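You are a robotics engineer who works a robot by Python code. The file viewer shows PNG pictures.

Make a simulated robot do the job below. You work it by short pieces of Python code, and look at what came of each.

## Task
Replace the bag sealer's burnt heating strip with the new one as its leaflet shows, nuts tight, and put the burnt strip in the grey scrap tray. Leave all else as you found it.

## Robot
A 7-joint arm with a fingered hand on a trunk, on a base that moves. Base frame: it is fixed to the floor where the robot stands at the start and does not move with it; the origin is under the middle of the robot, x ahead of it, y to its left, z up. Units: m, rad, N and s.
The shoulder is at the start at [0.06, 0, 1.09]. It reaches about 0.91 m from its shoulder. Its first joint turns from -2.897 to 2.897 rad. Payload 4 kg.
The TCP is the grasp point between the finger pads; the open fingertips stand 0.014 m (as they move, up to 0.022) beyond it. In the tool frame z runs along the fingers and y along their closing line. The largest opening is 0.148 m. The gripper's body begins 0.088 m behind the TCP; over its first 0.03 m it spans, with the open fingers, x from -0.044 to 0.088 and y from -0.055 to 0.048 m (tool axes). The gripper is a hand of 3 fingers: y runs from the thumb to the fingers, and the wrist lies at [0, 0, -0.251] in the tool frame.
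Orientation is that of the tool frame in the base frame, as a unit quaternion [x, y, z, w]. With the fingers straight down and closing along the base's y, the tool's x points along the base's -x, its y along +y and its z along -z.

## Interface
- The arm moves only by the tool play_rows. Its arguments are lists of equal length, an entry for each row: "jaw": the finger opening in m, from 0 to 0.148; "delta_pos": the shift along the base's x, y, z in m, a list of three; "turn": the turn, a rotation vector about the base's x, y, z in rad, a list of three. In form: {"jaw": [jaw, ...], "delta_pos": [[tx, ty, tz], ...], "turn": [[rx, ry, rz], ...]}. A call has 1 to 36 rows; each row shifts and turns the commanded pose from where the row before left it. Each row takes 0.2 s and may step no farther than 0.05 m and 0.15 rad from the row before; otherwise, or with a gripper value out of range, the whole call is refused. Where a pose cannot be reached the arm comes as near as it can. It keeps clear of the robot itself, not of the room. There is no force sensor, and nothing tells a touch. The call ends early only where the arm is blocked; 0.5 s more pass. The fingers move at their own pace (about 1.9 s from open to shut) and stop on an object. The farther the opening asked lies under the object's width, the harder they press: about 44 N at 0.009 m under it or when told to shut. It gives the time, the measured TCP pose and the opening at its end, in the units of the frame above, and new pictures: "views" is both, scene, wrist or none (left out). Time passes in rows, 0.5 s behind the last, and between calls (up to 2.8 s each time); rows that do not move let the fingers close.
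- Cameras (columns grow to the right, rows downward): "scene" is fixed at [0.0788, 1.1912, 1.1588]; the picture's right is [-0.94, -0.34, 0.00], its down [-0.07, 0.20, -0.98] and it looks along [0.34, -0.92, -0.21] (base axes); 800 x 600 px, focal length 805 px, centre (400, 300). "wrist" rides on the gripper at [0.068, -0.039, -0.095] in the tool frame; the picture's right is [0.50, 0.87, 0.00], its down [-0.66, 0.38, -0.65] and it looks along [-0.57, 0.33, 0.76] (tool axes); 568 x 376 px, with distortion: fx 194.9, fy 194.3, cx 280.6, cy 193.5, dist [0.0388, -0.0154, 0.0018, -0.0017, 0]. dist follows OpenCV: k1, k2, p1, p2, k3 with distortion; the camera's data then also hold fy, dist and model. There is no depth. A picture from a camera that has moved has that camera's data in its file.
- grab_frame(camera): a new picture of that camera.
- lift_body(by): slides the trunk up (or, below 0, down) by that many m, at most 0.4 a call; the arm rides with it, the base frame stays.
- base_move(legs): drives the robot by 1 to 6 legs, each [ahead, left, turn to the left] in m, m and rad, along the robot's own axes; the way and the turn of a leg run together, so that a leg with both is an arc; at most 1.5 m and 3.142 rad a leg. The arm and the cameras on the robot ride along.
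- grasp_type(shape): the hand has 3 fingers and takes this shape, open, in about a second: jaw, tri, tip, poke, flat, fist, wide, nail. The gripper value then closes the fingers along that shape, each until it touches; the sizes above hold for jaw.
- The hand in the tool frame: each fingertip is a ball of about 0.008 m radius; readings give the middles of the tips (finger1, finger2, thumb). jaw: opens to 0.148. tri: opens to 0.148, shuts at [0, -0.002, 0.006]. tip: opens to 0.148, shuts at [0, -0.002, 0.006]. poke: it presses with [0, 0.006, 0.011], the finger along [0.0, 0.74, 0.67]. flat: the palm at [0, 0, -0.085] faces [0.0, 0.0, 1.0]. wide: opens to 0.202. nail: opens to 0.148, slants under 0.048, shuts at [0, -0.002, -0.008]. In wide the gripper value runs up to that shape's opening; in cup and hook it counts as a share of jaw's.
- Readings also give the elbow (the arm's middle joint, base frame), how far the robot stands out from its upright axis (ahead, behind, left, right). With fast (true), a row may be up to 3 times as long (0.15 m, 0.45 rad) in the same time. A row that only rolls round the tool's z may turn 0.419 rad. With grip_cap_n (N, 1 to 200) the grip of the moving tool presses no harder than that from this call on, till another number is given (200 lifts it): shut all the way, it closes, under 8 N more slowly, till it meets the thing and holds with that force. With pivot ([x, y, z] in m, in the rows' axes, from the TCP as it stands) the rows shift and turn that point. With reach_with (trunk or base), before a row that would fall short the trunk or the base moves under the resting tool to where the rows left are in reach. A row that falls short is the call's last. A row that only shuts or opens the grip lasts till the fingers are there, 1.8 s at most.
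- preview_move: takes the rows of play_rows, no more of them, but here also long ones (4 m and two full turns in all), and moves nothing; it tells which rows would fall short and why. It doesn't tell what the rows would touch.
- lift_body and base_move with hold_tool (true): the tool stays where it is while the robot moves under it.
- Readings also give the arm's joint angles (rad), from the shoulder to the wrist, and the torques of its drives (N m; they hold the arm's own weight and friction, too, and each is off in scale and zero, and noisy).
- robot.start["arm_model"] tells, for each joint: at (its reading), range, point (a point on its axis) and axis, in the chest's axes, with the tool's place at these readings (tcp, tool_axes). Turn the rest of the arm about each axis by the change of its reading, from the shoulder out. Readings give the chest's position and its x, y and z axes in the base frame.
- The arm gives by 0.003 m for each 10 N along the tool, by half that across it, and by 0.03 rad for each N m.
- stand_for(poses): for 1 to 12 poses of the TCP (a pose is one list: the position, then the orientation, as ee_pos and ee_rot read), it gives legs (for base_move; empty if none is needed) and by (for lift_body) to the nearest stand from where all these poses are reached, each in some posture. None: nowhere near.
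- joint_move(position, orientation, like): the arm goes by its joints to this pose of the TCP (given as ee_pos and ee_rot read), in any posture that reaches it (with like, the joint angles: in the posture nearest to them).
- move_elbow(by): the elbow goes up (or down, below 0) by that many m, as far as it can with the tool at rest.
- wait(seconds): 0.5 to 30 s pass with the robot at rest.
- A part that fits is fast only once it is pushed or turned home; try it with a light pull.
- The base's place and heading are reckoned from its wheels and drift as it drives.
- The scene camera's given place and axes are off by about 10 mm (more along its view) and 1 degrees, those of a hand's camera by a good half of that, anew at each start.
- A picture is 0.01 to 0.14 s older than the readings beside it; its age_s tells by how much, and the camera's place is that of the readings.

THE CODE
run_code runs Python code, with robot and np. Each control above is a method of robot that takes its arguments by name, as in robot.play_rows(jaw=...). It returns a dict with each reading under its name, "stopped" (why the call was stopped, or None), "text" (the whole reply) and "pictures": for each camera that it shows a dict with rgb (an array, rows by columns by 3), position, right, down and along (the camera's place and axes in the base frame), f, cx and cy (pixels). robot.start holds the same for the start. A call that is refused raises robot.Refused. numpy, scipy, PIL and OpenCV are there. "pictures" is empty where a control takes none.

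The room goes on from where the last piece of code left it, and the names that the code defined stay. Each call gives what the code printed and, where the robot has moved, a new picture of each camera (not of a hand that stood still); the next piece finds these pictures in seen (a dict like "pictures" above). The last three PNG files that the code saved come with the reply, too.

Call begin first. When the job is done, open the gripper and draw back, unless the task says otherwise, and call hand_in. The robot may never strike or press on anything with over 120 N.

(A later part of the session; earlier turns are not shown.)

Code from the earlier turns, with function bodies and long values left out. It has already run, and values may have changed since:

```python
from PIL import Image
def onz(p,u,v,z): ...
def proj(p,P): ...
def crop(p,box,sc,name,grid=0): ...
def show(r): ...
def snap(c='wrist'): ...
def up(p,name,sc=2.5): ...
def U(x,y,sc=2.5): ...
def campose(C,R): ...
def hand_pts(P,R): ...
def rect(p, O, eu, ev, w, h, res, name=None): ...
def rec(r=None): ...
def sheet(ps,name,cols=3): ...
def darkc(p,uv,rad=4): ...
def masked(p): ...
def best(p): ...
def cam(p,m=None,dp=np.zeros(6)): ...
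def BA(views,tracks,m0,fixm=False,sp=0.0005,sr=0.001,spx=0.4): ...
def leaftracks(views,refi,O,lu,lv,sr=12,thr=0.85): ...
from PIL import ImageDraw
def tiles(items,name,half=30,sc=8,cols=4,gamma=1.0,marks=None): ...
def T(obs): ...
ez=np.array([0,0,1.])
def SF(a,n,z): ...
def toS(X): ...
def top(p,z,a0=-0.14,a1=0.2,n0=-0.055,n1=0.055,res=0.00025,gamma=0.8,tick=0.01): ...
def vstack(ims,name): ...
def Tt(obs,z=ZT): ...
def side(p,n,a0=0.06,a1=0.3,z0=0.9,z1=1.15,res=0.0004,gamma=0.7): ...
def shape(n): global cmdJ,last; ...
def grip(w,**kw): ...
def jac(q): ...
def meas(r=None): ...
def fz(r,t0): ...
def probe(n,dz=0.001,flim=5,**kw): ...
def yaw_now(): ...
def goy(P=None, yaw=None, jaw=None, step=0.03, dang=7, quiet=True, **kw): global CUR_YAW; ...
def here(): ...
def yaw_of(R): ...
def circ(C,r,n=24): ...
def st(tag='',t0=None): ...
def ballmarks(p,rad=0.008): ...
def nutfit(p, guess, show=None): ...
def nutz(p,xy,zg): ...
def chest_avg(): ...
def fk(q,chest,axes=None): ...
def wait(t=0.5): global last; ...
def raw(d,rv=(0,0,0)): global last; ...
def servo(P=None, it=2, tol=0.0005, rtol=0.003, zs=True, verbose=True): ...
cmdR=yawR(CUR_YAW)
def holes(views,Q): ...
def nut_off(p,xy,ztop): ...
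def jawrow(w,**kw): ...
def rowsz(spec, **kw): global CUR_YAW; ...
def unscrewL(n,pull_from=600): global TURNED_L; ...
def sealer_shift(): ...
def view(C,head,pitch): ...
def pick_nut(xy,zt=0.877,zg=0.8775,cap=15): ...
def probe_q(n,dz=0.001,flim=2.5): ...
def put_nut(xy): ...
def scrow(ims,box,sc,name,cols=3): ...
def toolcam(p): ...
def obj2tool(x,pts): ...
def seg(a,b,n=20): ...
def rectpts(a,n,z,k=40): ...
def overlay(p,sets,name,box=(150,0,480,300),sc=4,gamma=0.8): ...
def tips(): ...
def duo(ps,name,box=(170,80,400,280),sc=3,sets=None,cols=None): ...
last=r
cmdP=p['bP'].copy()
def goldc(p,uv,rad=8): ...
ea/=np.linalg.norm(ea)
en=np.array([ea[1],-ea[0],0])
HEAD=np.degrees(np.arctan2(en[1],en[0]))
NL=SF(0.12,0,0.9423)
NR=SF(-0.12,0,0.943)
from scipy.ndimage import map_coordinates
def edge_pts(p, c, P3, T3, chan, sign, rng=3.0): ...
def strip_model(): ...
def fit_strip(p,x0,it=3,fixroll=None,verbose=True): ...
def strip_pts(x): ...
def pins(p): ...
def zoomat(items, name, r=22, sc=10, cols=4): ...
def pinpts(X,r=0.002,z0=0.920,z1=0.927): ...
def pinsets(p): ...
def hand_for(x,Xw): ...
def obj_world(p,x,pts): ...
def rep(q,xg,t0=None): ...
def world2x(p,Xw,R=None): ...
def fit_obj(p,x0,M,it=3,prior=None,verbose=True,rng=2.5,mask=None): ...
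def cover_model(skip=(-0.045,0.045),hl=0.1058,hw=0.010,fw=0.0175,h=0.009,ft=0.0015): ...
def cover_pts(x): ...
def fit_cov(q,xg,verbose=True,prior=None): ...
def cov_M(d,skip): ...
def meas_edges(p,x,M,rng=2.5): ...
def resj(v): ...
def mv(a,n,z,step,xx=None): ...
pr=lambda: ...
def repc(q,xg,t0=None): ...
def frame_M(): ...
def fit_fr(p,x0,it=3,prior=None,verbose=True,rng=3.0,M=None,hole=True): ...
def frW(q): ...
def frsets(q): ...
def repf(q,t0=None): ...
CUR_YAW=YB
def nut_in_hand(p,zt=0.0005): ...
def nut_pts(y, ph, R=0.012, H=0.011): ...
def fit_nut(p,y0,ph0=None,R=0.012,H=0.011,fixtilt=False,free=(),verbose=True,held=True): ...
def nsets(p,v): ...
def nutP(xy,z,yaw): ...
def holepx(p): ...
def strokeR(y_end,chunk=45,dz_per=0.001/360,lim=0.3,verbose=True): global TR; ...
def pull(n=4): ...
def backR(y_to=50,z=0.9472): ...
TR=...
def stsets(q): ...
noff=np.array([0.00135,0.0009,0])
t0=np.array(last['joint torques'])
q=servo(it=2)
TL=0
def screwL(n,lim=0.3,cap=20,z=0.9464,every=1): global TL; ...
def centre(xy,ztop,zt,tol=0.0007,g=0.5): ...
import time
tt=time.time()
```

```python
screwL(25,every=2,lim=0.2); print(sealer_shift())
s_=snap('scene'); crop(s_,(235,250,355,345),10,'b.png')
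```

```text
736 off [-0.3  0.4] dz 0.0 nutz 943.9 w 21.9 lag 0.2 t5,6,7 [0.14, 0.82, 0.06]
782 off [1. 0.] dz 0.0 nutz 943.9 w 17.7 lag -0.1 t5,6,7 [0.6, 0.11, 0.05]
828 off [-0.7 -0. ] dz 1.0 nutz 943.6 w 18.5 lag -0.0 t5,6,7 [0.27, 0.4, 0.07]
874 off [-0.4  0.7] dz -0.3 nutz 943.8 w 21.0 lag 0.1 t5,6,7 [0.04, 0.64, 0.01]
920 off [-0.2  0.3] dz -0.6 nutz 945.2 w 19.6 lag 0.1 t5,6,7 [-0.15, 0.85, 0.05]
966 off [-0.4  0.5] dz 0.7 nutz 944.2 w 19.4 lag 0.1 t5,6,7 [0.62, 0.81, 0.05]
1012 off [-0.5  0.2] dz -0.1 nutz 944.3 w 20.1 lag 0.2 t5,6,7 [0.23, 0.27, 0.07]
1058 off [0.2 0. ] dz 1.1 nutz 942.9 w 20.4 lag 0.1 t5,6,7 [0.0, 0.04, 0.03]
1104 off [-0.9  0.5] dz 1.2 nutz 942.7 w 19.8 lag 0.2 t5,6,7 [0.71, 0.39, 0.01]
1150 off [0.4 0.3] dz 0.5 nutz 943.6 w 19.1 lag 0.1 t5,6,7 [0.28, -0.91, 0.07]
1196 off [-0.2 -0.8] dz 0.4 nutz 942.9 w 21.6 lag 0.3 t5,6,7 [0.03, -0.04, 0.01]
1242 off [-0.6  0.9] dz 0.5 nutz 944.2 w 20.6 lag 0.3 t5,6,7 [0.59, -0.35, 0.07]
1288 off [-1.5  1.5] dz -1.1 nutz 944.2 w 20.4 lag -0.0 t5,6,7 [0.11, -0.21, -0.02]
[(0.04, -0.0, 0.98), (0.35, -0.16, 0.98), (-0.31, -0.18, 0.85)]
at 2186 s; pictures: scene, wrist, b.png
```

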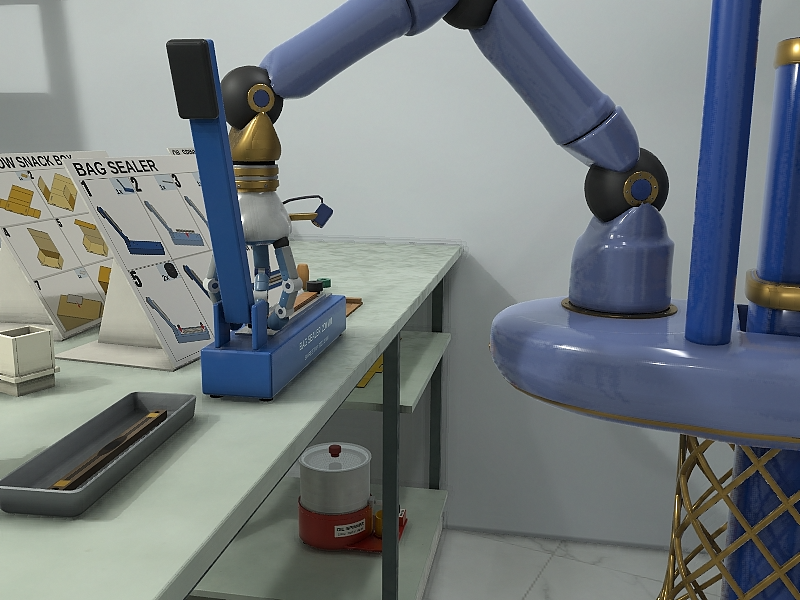

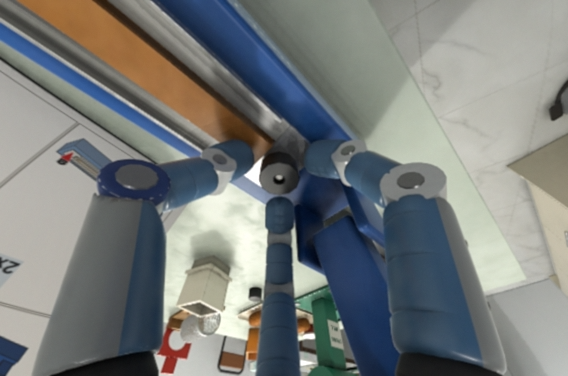

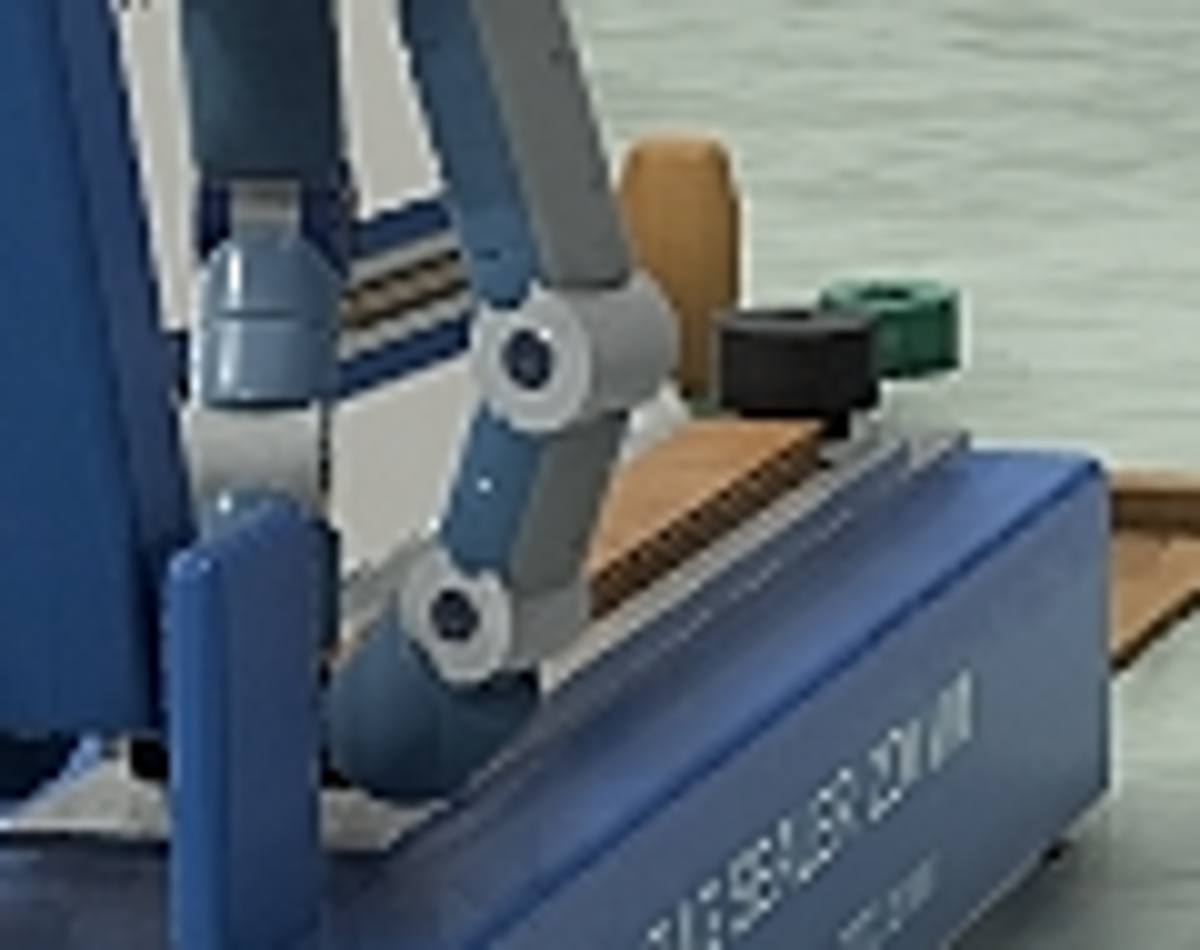

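```python
def nut_phase(p,xy,ztop):
    # phase (deg, mod 30, world frame) of the nut's 12 corners, from its top outline
    c=cam(p); u,v=nutfit(p,[xy[0],xy[1],ztop]); X=onz(c,u,v,ztop)
    L=np.log(p['rgb'].astype('f4').mean(2)+20); th=np.radians(np.arange(0,360,2.)); rr=np.arange(0.0095,0.0145,0.0001)
    pts=(X[None,None]+rr[None,:,None]*np.c_[np.cos(th),np.sin(th),0*th][:,None,:]).reshape(-1,3); uv=proj(c,pts)
    I=map_coordinates(L,[uv[:,1],uv[:,0]],order=3).reshape(len(th),len(rr)); G=np.abs(np.gradient(I,axis=1))
    from scipy.ndimage import gaussian_filter1d
    G=gaussian_filter1d(G,1.5,axis=1); j=G[:,5:-5].argmax(1)+5; r=rr[j]*1e3; w=G[np.arange(len(th)),j]; w=np.minimum(w/np.median(w),1.0)
    A=np.c_[np.ones_like(th),np.cos(th),np.sin(th),np.cos(2*th),np.sin(2*th),np.cos(3*th),np.sin(3*th),np.cos(12*th),np.sin(12*th)]
    for it in range(6):
        co=np.linalg.lstsq(A*w[:,None],r*w,rcond=None)[0]; e=r-A@co; w=w*0+np.minimum(G[np.arange(len(th)),j]/np.median(G[np.arange(len(th)),j]),1.0)/(1+(e/0.3)**2)**.5
    return np.degrees(np.arctan2(co[-1],co[-2]))/12%30, float(np.hypot(co[-1],co[-2]))
def t7avg(n=4):
    v=[last['joint torques'][6]]
    for i in range(n-1): v.append(wait(0.5)['joint torques'][6])
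    return float(np.mean(v))
PL_=[]
def tightL(n,cap=20,z=0.9462,lim=0.3):
    global TL
    for k in range(n):
        p,o,dz=centre(NL,0.9425,z); ph,am=nut_phase(p,NL,0.9425); PL_.append(p)
        jawrow(0.0,grip_cap_n=cap); r=rowsz([(0,0,-5.75)]*4); TL+=23
        P,R=meas(); lag=np.degrees((R*cmdR.inv()).as_rotvec()[2]); t=t7avg()
        print('%d phase before %.1f (amp %.2f) nutz %.1f w %.1f lag %.1f t7 %.3f'%(TL,ph,am,nutz(p,NL,0.9425)[0]*1e3,last['grip_width']*1e3,lag,t),tips())
        jawrow(0.035); rowsz([(0.035,0,23/3)]*3)
        if t>lim: break
tightL(8)
s_=snap('scene'); crop(s_,(235,250,355,345),10,'b.png')
```

```text
1311 phase before 24.5 (amp 0.16) nutz 942.9 w 21.6 lag 0.2 t7 0.042 [[14.5, 7.5, 4.9], [-15.0, 7.8, 5.3], [-0.6, -16.7, 4.5]]
1334 phase before 0.2 (amp 0.12) nutz 942.6 w 20.8 lag 0.2 t7 0.042 [[13.6, 9.6, 4.8], [-13.9, 8.5, 5.6], [-0.6, -17.4, 5.9]]
1357 phase before 10.9 (amp 0.08) nutz 942.6 w 20.6 lag 0.2 t7 0.040 [[15.0, 8.8, 5.4], [-14.5, 8.8, 5.0], [-0.8, -17.6, 5.5]]
1380 phase before 24.7 (amp 0.04) nutz 943.1 w 18.0 lag 0.0 t7 0.030 [[14.3, 9.2, 6.1], [-14.9, 8.4, 5.6], [-0.2, -16.6, 6.1]]
1403 phase before 26.8 (amp 0.18) nutz 942.4 w 20.6 lag 0.0 t7 0.043 [[13.0, 7.7, 5.2], [-14.6, 8.8, 5.0], [-0.2, -17.3, 4.6]]
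1426 phase before 0.7 (amp 0.15) nutz 943.0 w 21.3 lag 0.3 t7 0.045 [[15.0, 7.9, 5.1], [-15.0, 8.1, 5.3], [-0.1, -17.2, 5.5]]
1449 phase before 8.1 (amp 0.04) nutz 941.8 w 20.4 lag 0.1 t7 0.060 [[12.6, 7.9, 5.0], [-14.3, 9.1, 4.5], [0.1, -18.2, 4.9]]
1472 phase before 17.3 (amp 0.11) nutz 941.5 w 18.8 lag 0.0 t7 0.110 [[13.5, 8.0, 4.9], [-14.9, 7.5, 5.3], [0.2, -17.4, 6.2]]
at 2244 s; pictures: scene, wrist, b.png
```

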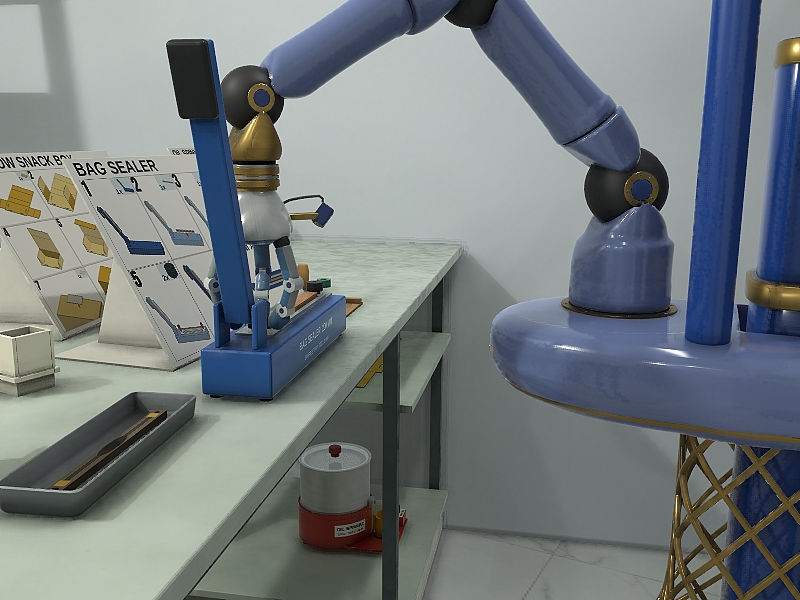

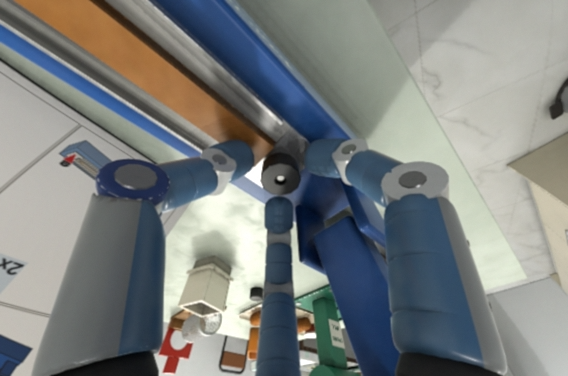

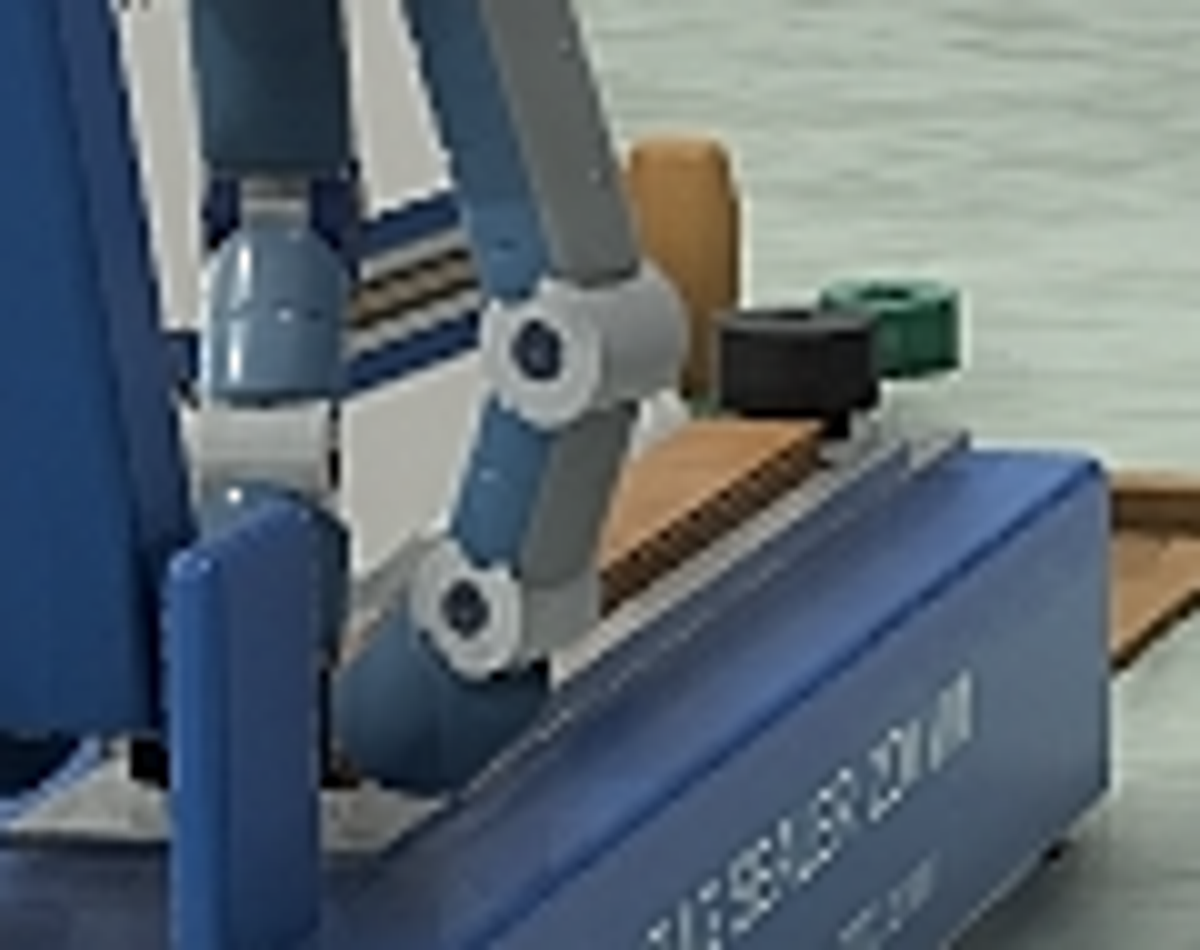

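```python
tightL(2); p=here(); print(nut_phase(p,NL,0.9423))
```

```text
1495 phase before 5.1 (amp 0.03) nutz 943.3 w 22.2 lag 0.0 t7 0.117 [[15.3, 7.7, 5.3], [-13.0, 8.0, 5.1], [0.0, -16.9, 4.7]]
1518 phase before 10.2 (amp 0.06) nutz 942.0 w 22.5 lag 0.2 t7 0.150 [[14.5, 7.5, 4.5], [-13.4, 8.7, 4.9], [0.6, -17.6, 5.3]]
(np.float64(25.85611548959473), 0.1143046151675921)
at 2260 s; pictures: scene, wrist
```

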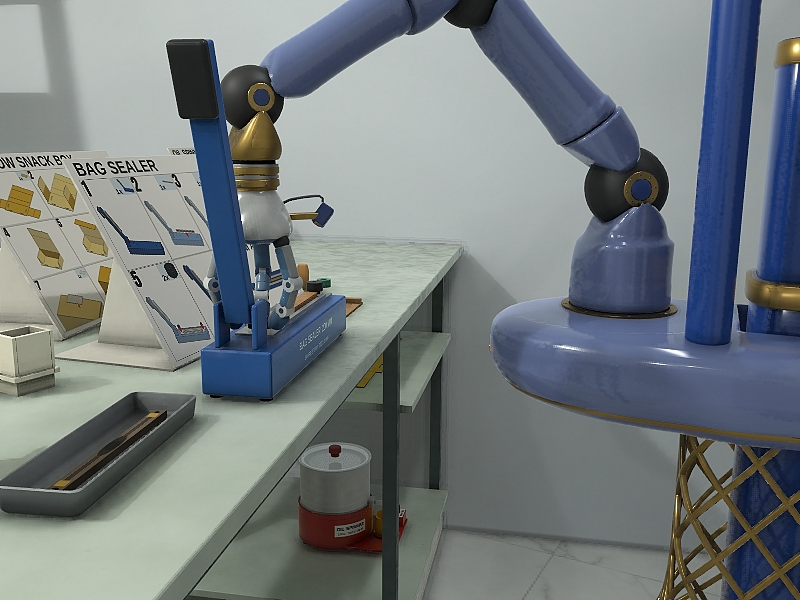

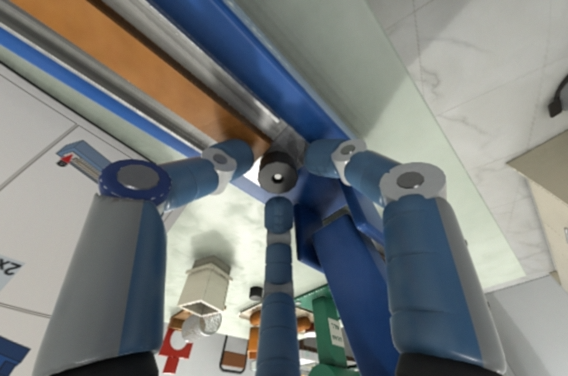

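```python
goy(yaw=HEAD); goy(np.r_[NL[:2],0.975],step=0.008); goy(SF(0.05,0,0.98),step=0.02)
goy(np.r_[NR[:2],0.975],yaw=50,step=0.025); q=servo(it=1); o,X=nut_off(q,NR,0.9425); print(np.round(toS(X)*1e3,1))
goy(np.r_[NR[:2],0.955],step=0.008); q=servo(it=1); o,X=nut_off(q,NR,0.9425); print(np.round(toS(X)*1e3,1))
NR2=SF(-0.120,0.0004,0)
goy(np.r_[NR2[:2],0.9462],step=0.004); q=servo(it=2); centre(NR2,0.9425,0.9462); q=here(); print(nut_phase(q,NR2,0.9425),t7avg())
jawrow(0.0,grip_cap_n=20)
def tightR(n,step=15,lim=0.2):
    global TR
    for k in range(n):
        if CUR_YAW-step<-216: break
        m=int(np.ceil(step/7.5)); rowsz([(0,0,-step/m)]*m); TR+=step
        P,R=meas(); lag=np.degrees((R*cmdR.inv()).as_rotvec()[2]); t=t7avg()
        print('%d yaw %.0f z %.1f w %.1f lag %.1f t7 %.3f'%(TR,CUR_YAW,P[2]*1e3,last['grip_width']*1e3,lag,t),last['joint torques'][4:6],tips())
        if t>lim: break
tightR(10,lim=0.17)
s_=snap('scene'); crop(s_,(235,250,355,345),10,'b.png')
```

```text
servo res mm [-0.5 -0.1  1.8] rot [-0.0001  0.0008 -0.0002]
[-119.8    0.7  942.5]
servo res mm [-0.1  0.5 -0.9] rot [-0.0009  0.0014 -0.0014]
[-120.8    0.8  942.5]
servo res mm [ 0.8 -0.2 -0.2] rot [ 0.0001  0.0007 -0.0012]
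(np.float64(16.627705865107423), 0.20679276290220724) 0.0075
1345 yaw 35 z 945.8 w 19.7 lag 0.1 t7 0.048 [0.41, 0.59] [[14.9, 8.7, 5.6], [-15.0, 8.0, 4.8], [0.1, -16.7, 5.9]]
1360 yaw 20 z 945.8 w 19.8 lag -0.2 t7 0.068 [0.51, 0.62] [[15.0, 7.1, 4.5], [-15.3, 8.5, 5.4], [0.1, -16.7, 5.9]]
1375 yaw 5 z 945.4 w 19.8 lag 0.0 t7 0.070 [0.55, 0.2] [[15.0, 7.1, 4.5], [-15.3, 8.5, 5.4], [0.1, -16.7, 5.9]]
1390 yaw -10 z 945.0 w 19.7 lag 0.1 t7 0.092 [0.54, 0.61] [[15.4, 7.7, 5.5], [-15.3, 8.5, 5.4], [0.1, -16.7, 5.9]]
1405 yaw -25 z 945.2 w 19.7 lag 0.1 t7 0.107 [0.71, 0.67] [[15.4, 7.2, 5.1], [-15.3, 8.5, 5.4], [0.1, -16.7, 5.9]]
1420 yaw -40 z 945.6 w 19.4 lag 0.0 t7 0.133 [0.77, 0.33] [[14.7, 6.7, 5.0], [-14.0, 8.4, 4.7], [0.1, -16.7, 5.9]]
1435 yaw -55 z 945.6 w 19.3 lag 0.3 t7 0.178 [0.73, -0.03] [[15.9, 6.9, 6.1], [-14.7, 7.7, 5.2], [0.1, -16.7, 5.9]]
at 2293 s; pictures: scene, wrist, b.png
```

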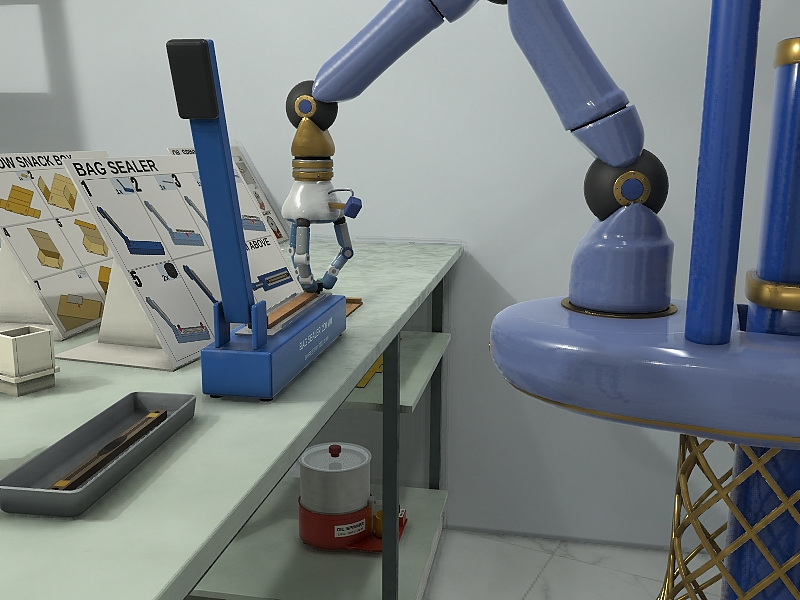

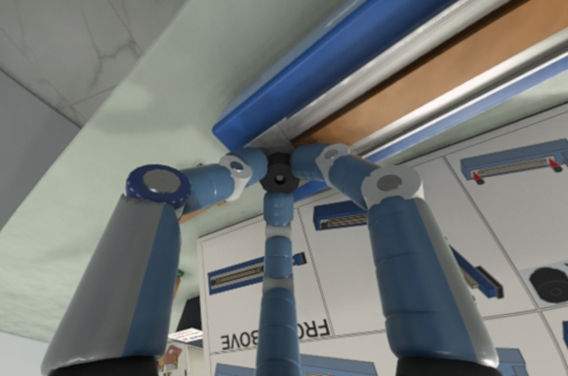

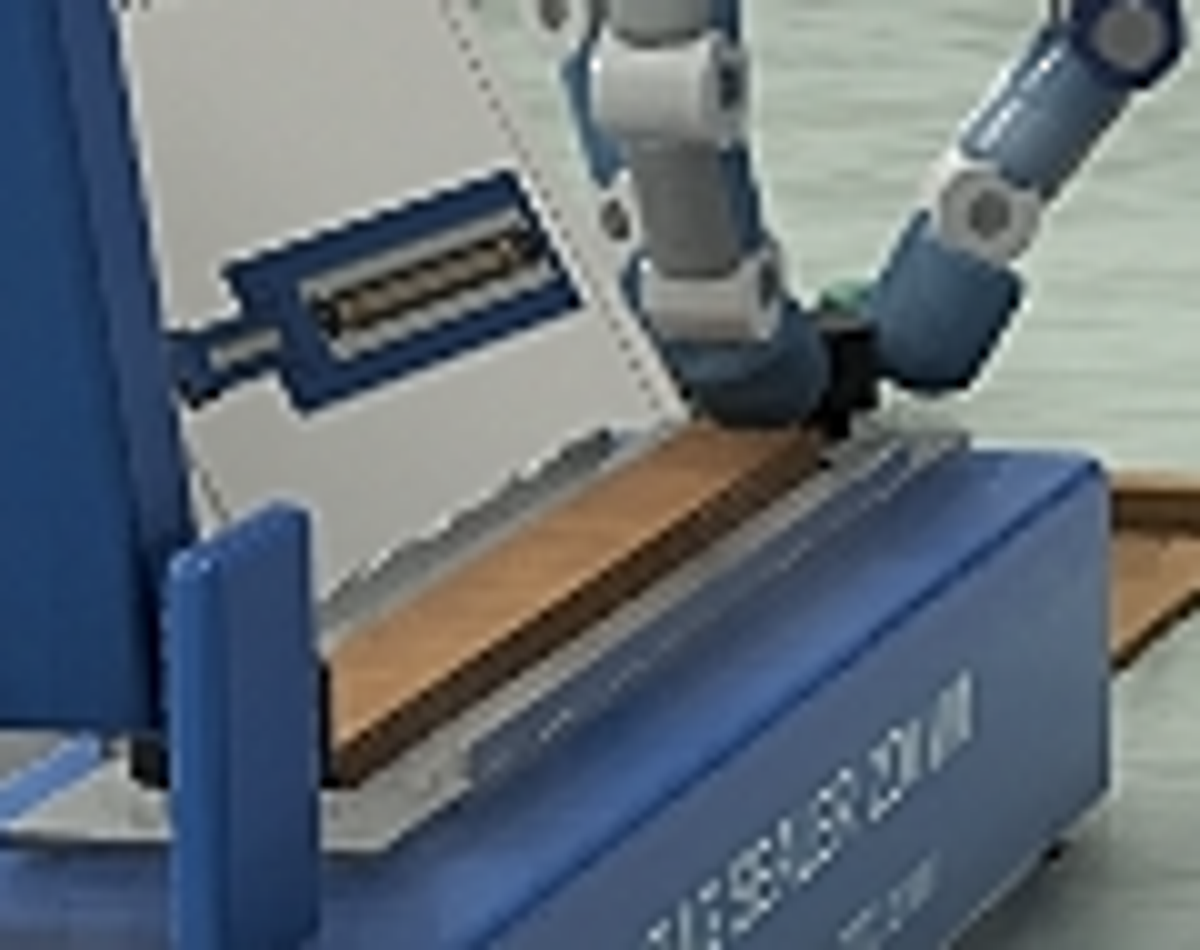

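```python
tightR(8,step=12,lim=0.29)
s_=snap('scene'); crop(s_,(235,250,355,345),10,'b.png'); print(sealer_shift())
```

```text
1447 yaw -67 z 945.4 w 19.2 lag 0.3 t7 0.198 [0.97, 0.02] [[15.1, 8.5, 6.7], [-14.7, 7.7, 5.2], [0.3, -16.3, 5.1]]
1459 yaw -79 z 944.9 w 19.7 lag 0.3 t7 0.212 [1.14, -0.08] [[15.1, 8.5, 6.7], [-14.7, 7.7, 5.2], [0.3, -16.3, 5.1]]
1471 yaw -91 z 945.1 w 19.5 lag 0.2 t7 0.245 [1.33, 0.04] [[15.1, 8.5, 6.7], [-15.3, 9.0, 4.7], [0.3, -16.3, 5.1]]
1483 yaw -103 z 945.3 w 20.0 lag 0.7 t7 0.283 [1.12, -0.02] [[15.1, 8.5, 6.7], [-14.6, 8.9, 5.1], [0.3, -16.3, 5.1]]
1495 yaw -115 z 945.2 w 19.5 lag 0.7 t7 0.307 [0.66, -0.1] [[15.1, 8.5, 6.7], [-13.2, 9.2, 5.1], [0.3, -16.3, 5.1]]
[(0.03, 0.0, 0.99), (0.33, -0.16, 0.99), (-0.26, -0.18, 0.86)]
at 2305 s; pictures: scene, wrist, b.png
```

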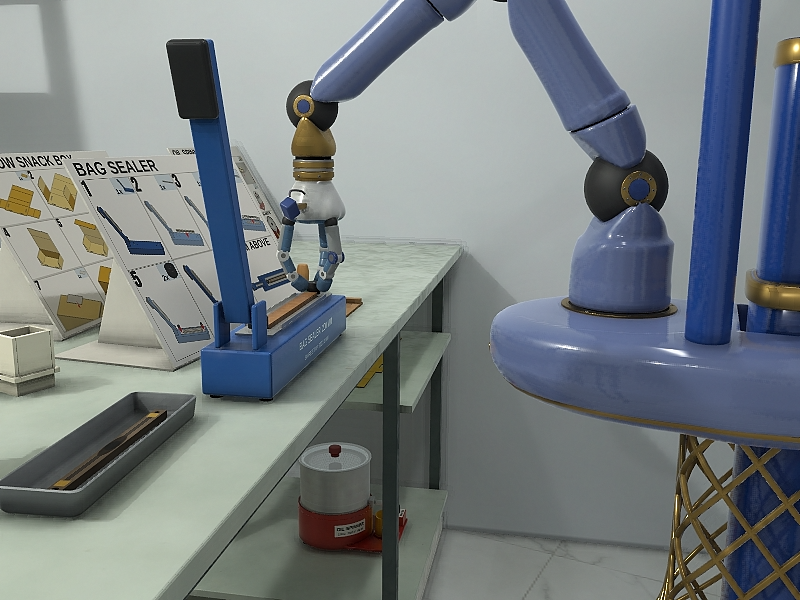

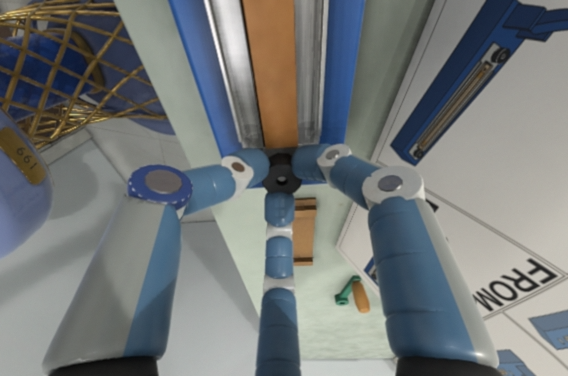

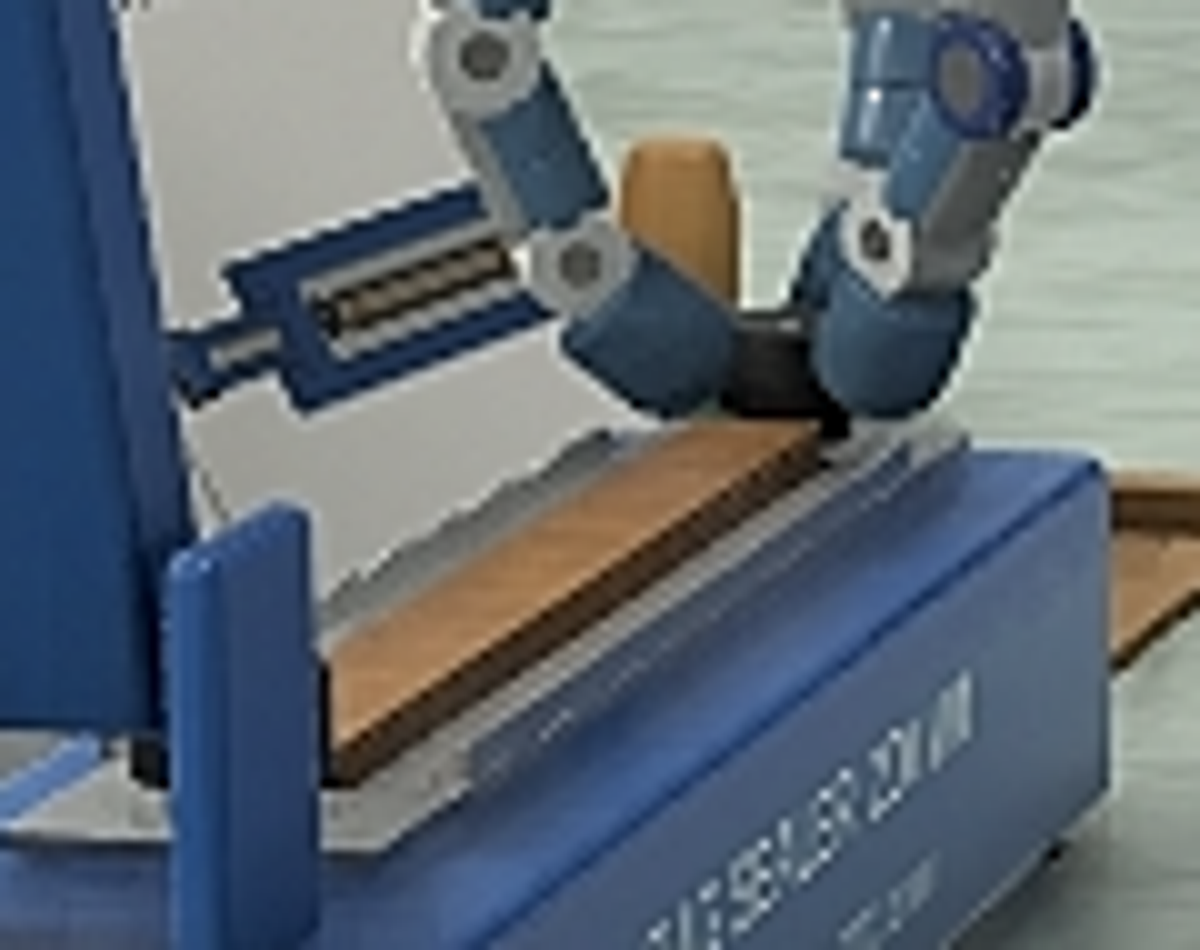

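```python
tightR(5,step=12,lim=0.39)
jawrow(0.035); p=here(); raw([0,0,0.948-p['bP'][2]]); cmdP[2]=0.948
d=50-CUR_YAW; n=int(np.ceil(abs(d)/8.2)); rowsz([(0.035,0,d/n)]*n); pR1=here(); print(nut_phase(pR1,NR2,0.9422), nutz(pR1,NR2,0.9422), sealer_shift())
goy(np.r_[NR2[:2],0.98],step=0.01); goy(SF(0.06,0,0.98),yaw=HEAD,step=0.025); servo(it=1,verbose=False)
goy(np.r_[NL[:2],0.975],step=0.012); q=servo(it=2); o,X=nut_off(q,NL,0.9423); print(np.round(toS(X)*1e3,1))
goy(np.r_[NL[:2],0.955],step=0.006); servo(it=1); goy(np.r_[NL[:2],0.9464],step=0.004); servo(it=1); rowsz([(0.035,0,6)]*2)
tightL(3,lim=0.39)
```

```text
1507 yaw -127 z 946.1 w 19.4 lag 0.3 t7 0.230 [-0.27, 0.43] [[13.5, 7.2, 5.3], [-15.3, 10.5, 5.1], [-0.6, -14.2, 4.5]]
1519 yaw -139 z 945.6 w 19.4 lag 0.5 t7 0.333 [-0.23, 0.64] [[13.5, 7.2, 5.3], [-16.4, 8.7, 4.8], [-0.6, -14.2, 4.5]]
1531 yaw -151 z 946.2 w 19.3 lag 0.6 t7 0.375 [-0.24, 0.86] [[13.5, 7.2, 5.3], [-16.4, 8.7, 4.8], [-0.6, -14.2, 4.5]]
1543 yaw -163 z 946.6 w 19.3 lag 0.5 t7 0.417 [0.29, 1.09] [[13.5, 7.2, 5.3], [-16.4, 8.7, 4.8], [-0.6, -14.2, 4.5]]
(np.float64(18.95452201026106), 0.20405241516217293) (np.float64(0.9415805112964615), np.float64(0.0005758509615090699)) [(0.03, 0.0, 0.99), (0.31, -0.15, 0.99), (-0.25, -0.17, 0.87)]
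servo res mm [-0.  -0.5  0.8] rot [-0.0002 -0.0021 -0.0041]
[120.    0.2 942.3]
servo res mm [-0.1  1.  -1. ] rot [ 0.0072  0.0002 -0.0032]
servo res mm [0.5 0.5 0.2] rot [-0.0009 -0.0027  0.0053]
1541 phase before 29.8 (amp 0.10) nutz 943.0 w 16.9 lag 0.5 t7 0.188 [[13.6, 8.6, 5.5], [-14.5, 8.3, 5.7], [0.1, -17.2, 6.1]]
1564 phase before 10.5 (amp 0.02) nutz 941.9 w 19.8 lag 0.4 t7 0.168 [[13.5, 6.5, 5.7], [-13.6, 8.8, 5.8], [-0.1, -16.2, 5.0]]
1587 phase before 9.2 (amp 0.06) nutz 942.5 w 20.9 lag 0.2 t7 0.133 [[14.0, 4.3, 5.2], [-14.0, 9.6, 5.3], [-0.1, -18.1, 5.2]]
at 2361 s; pictures: scene, wrist
```

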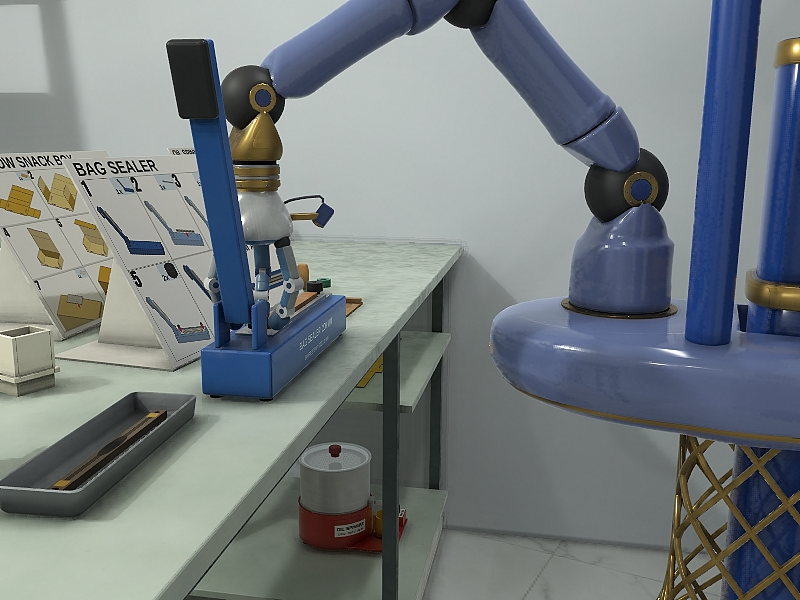

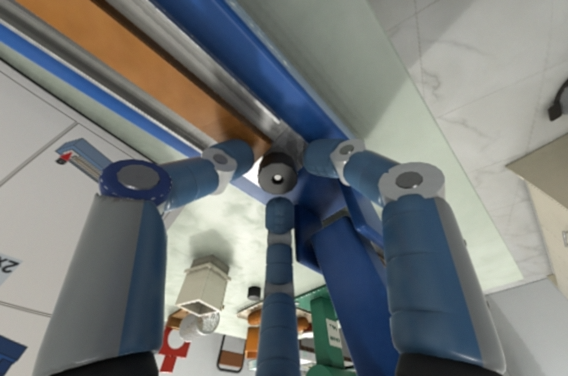

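```python
p=here(); seq=PL_[-7:]+[p]
def nutview(p,xy,z=0.9423,res=0.00008,half=0.017):
    c=cam(p); u,v=nutfit(p,[xy[0],xy[1],z]); X=onz(c,u,v,z)
    im=rect(c,X+ea*half+en*half,-ea,-en,2*half,2*half,res); im=Image.fromarray((255*(im/255.)**0.55).astype('u1')); d=ImageDraw.Draw(im); n=im.width/2
    for a in range(0,360,30):
        t=np.radians(a); d.line([n+np.cos(t)*0.0135/res,n+np.sin(t)*0.0135/res,n+np.cos(t)*0.015/res,n+np.sin(t)*0.015/res],fill='red')
    return im
def grid(ims,name,cols=4):
    w,h=ims[0].size; S=Image.new('RGB',(w*cols,h*((len(ims)+cols-1)//cols)))
    for i,im in enumerate(ims): S.paste(im,((i%cols)*w,(i//cols)*h))
    S.save(name)
grid([nutview(q,NL) for q in seq],'a.png')
```

```text
at 2362 s; pictures: scene, wrist, a.png
```

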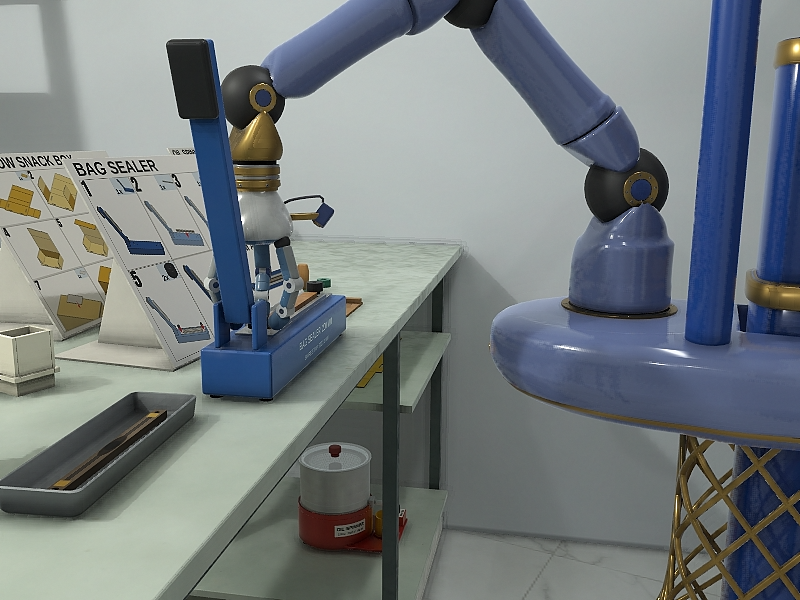

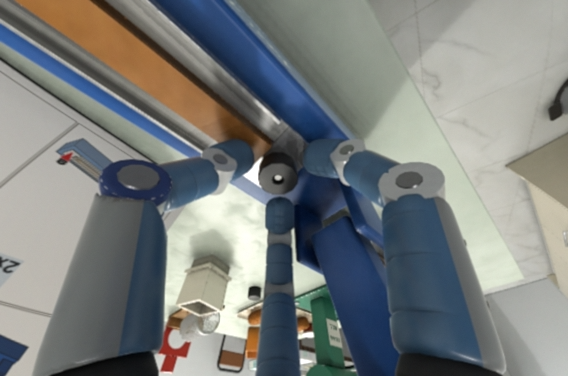

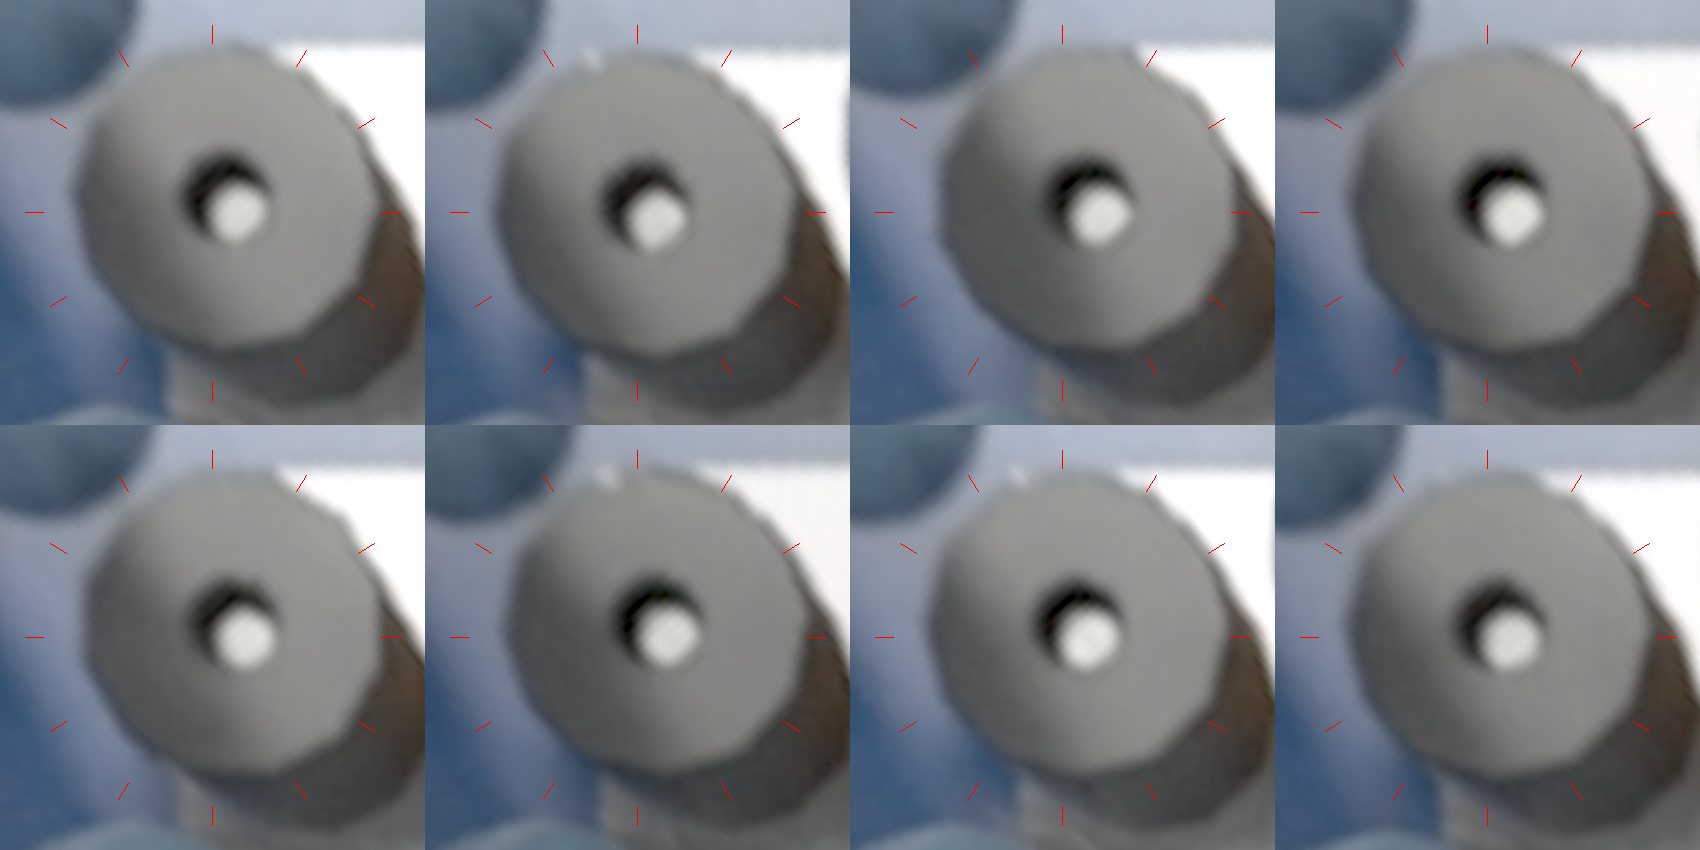

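```python
def tightL2(n,cap=35,z=0.9454,lim=0.42):
    global TL
    for k in range(n):
        centre(NL,0.942,z); p,o,dz=centre(NL,0.942,z); PL_.append(p)
        jawrow(0.0,grip_cap_n=cap); wait(1.0); out=[]
        print('z %.1f w %.1f'%(meas()[0][2]*1e3,last['grip_width']*1e3),tips(),last['joint torques'])
        done=0
        for j in range(4):
            rowsz([(0,0,-5.75)]); done+=5.75; TL+=5.75; t=t7avg(3); out.append(round(t,3))
            if t>lim: break
        print(TL,out,tips())
        jawrow(0.035); rowsz([(0.035,0,done/3)]*3)
        if t>lim: break
n0=len(PL_); tightL2(2); p=here()
grid([nutview(q,NL) for q in PL_[n0:]+[p]],'a.png'); print(sealer_shift())
```

```text
z 944.9 w 19.9 [[13.2, 6.4, 4.9], [-13.3, 8.8, 4.2], [-0.1, -16.8, 4.5]] [-1.19, -19.89, 2.77, -7.01, 0.42, -0.39, 0.11]
1610.0 [0.197, 0.193, -0.023, -0.123] [[16.8, 5.7, 6.1], [-12.0, 8.1, 4.3], [0.0, -16.5, 4.7]]
z 945.4 w 20.4 [[13.6, 9.2, 4.7], [-12.6, 7.7, 4.7], [0.6, -16.7, 5.4]] [-0.27, -20.29, 1.95, -7.41, -0.08, -0.3, 0.01]
1633.0 [0.097, 0.237, 0.263, 0.293] [[14.2, 7.7, 4.6], [-13.1, 8.2, 5.4], [0.4, -17.7, 4.8]]
[(0.04, 0.01, 0.98), (0.31, -0.15, 0.99), (-0.28, -0.18, 0.86)]
at 2391 s; pictures: scene, wrist, a.png
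```

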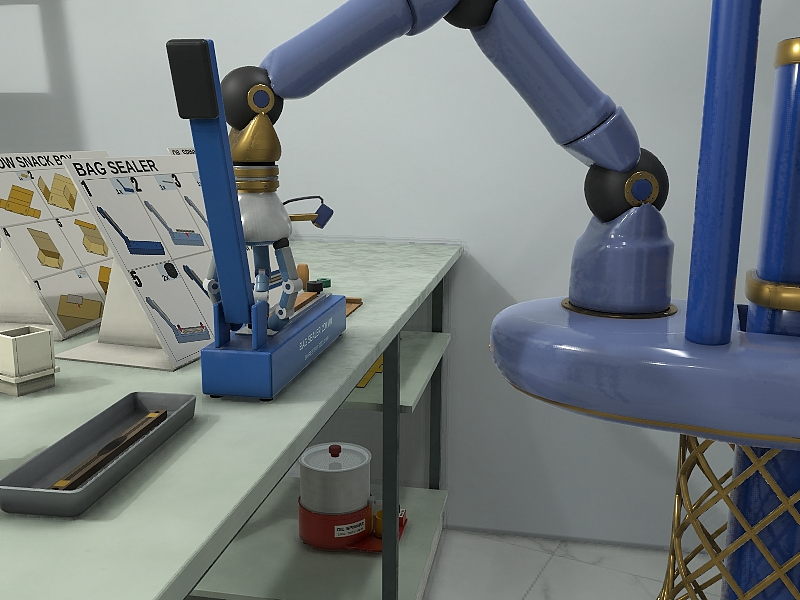

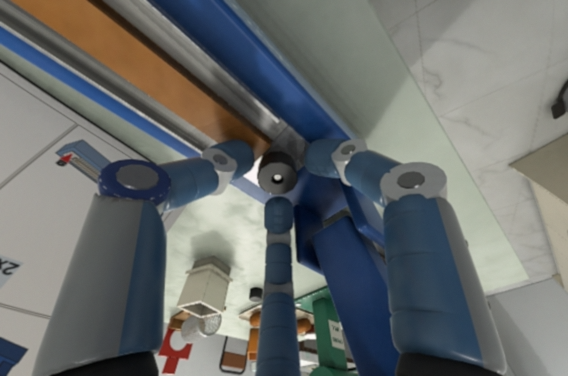

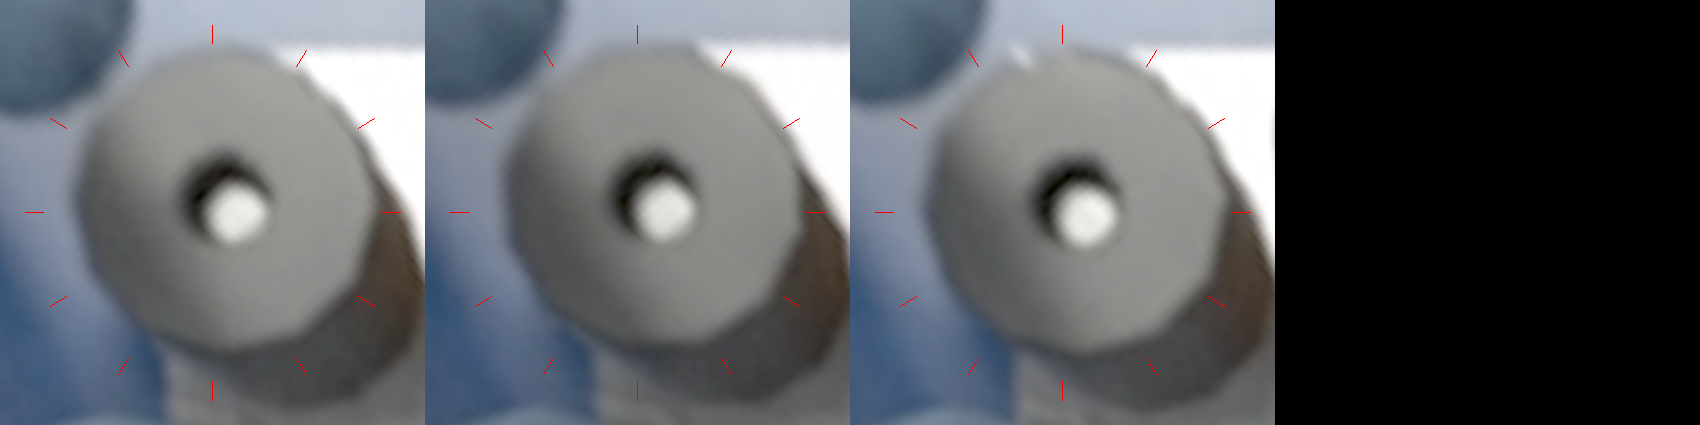

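```python
n0=len(PL_); tightL2(3,lim=0.39); p=here()
grid([nutview(q,NL) for q in PL_[n0:]+[p]],'a.png'); print(sealer_shift())
```

```text
z 943.5 w 20.3 [[13.9, 7.1, 5.0], [-15.3, 7.8, 5.3], [-0.6, -15.2, 4.9]] [-1.07, -18.57, 2.38, -6.63, 0.18, -0.51, -0.05]
1656.0 [0.063, 0.21, 0.327, 0.367] [[14.3, 6.6, 5.6], [-15.4, 8.1, 4.4], [-0.6, -15.2, 4.9]]
z 943.8 w 19.2 [[14.2, 8.1, 5.7], [-14.6, 6.9, 5.1], [-0.8, -16.6, 5.3]] [-1.36, -17.79, 2.82, -5.57, 0.58, 0.2, 0.06]
1679.0 [0.167, 0.187, 0.127, 0.28] [[12.8, 5.0, 4.5], [-13.9, 9.9, 6.4], [-0.8, -16.6, 5.3]]
z 943.8 w 19.9 [[13.0, 7.3, 5.1], [-15.6, 6.8, 5.0], [-0.3, -17.1, 4.8]] [-1.41, -17.75, 2.8, -5.5, 0.58, 0.15, 0.03]
1702.0 [0.113, 0.09, 0.103, 0.317] [[13.2, 4.4, 5.0], [-13.8, 9.7, 4.3], [-0.3, -17.1, 4.8]]
[(0.03, 0.01, 0.98), (0.29, -0.15, 0.99), (-0.27, -0.18, 0.86)]
at 2431 s; pictures: scene, wrist, a.png
```

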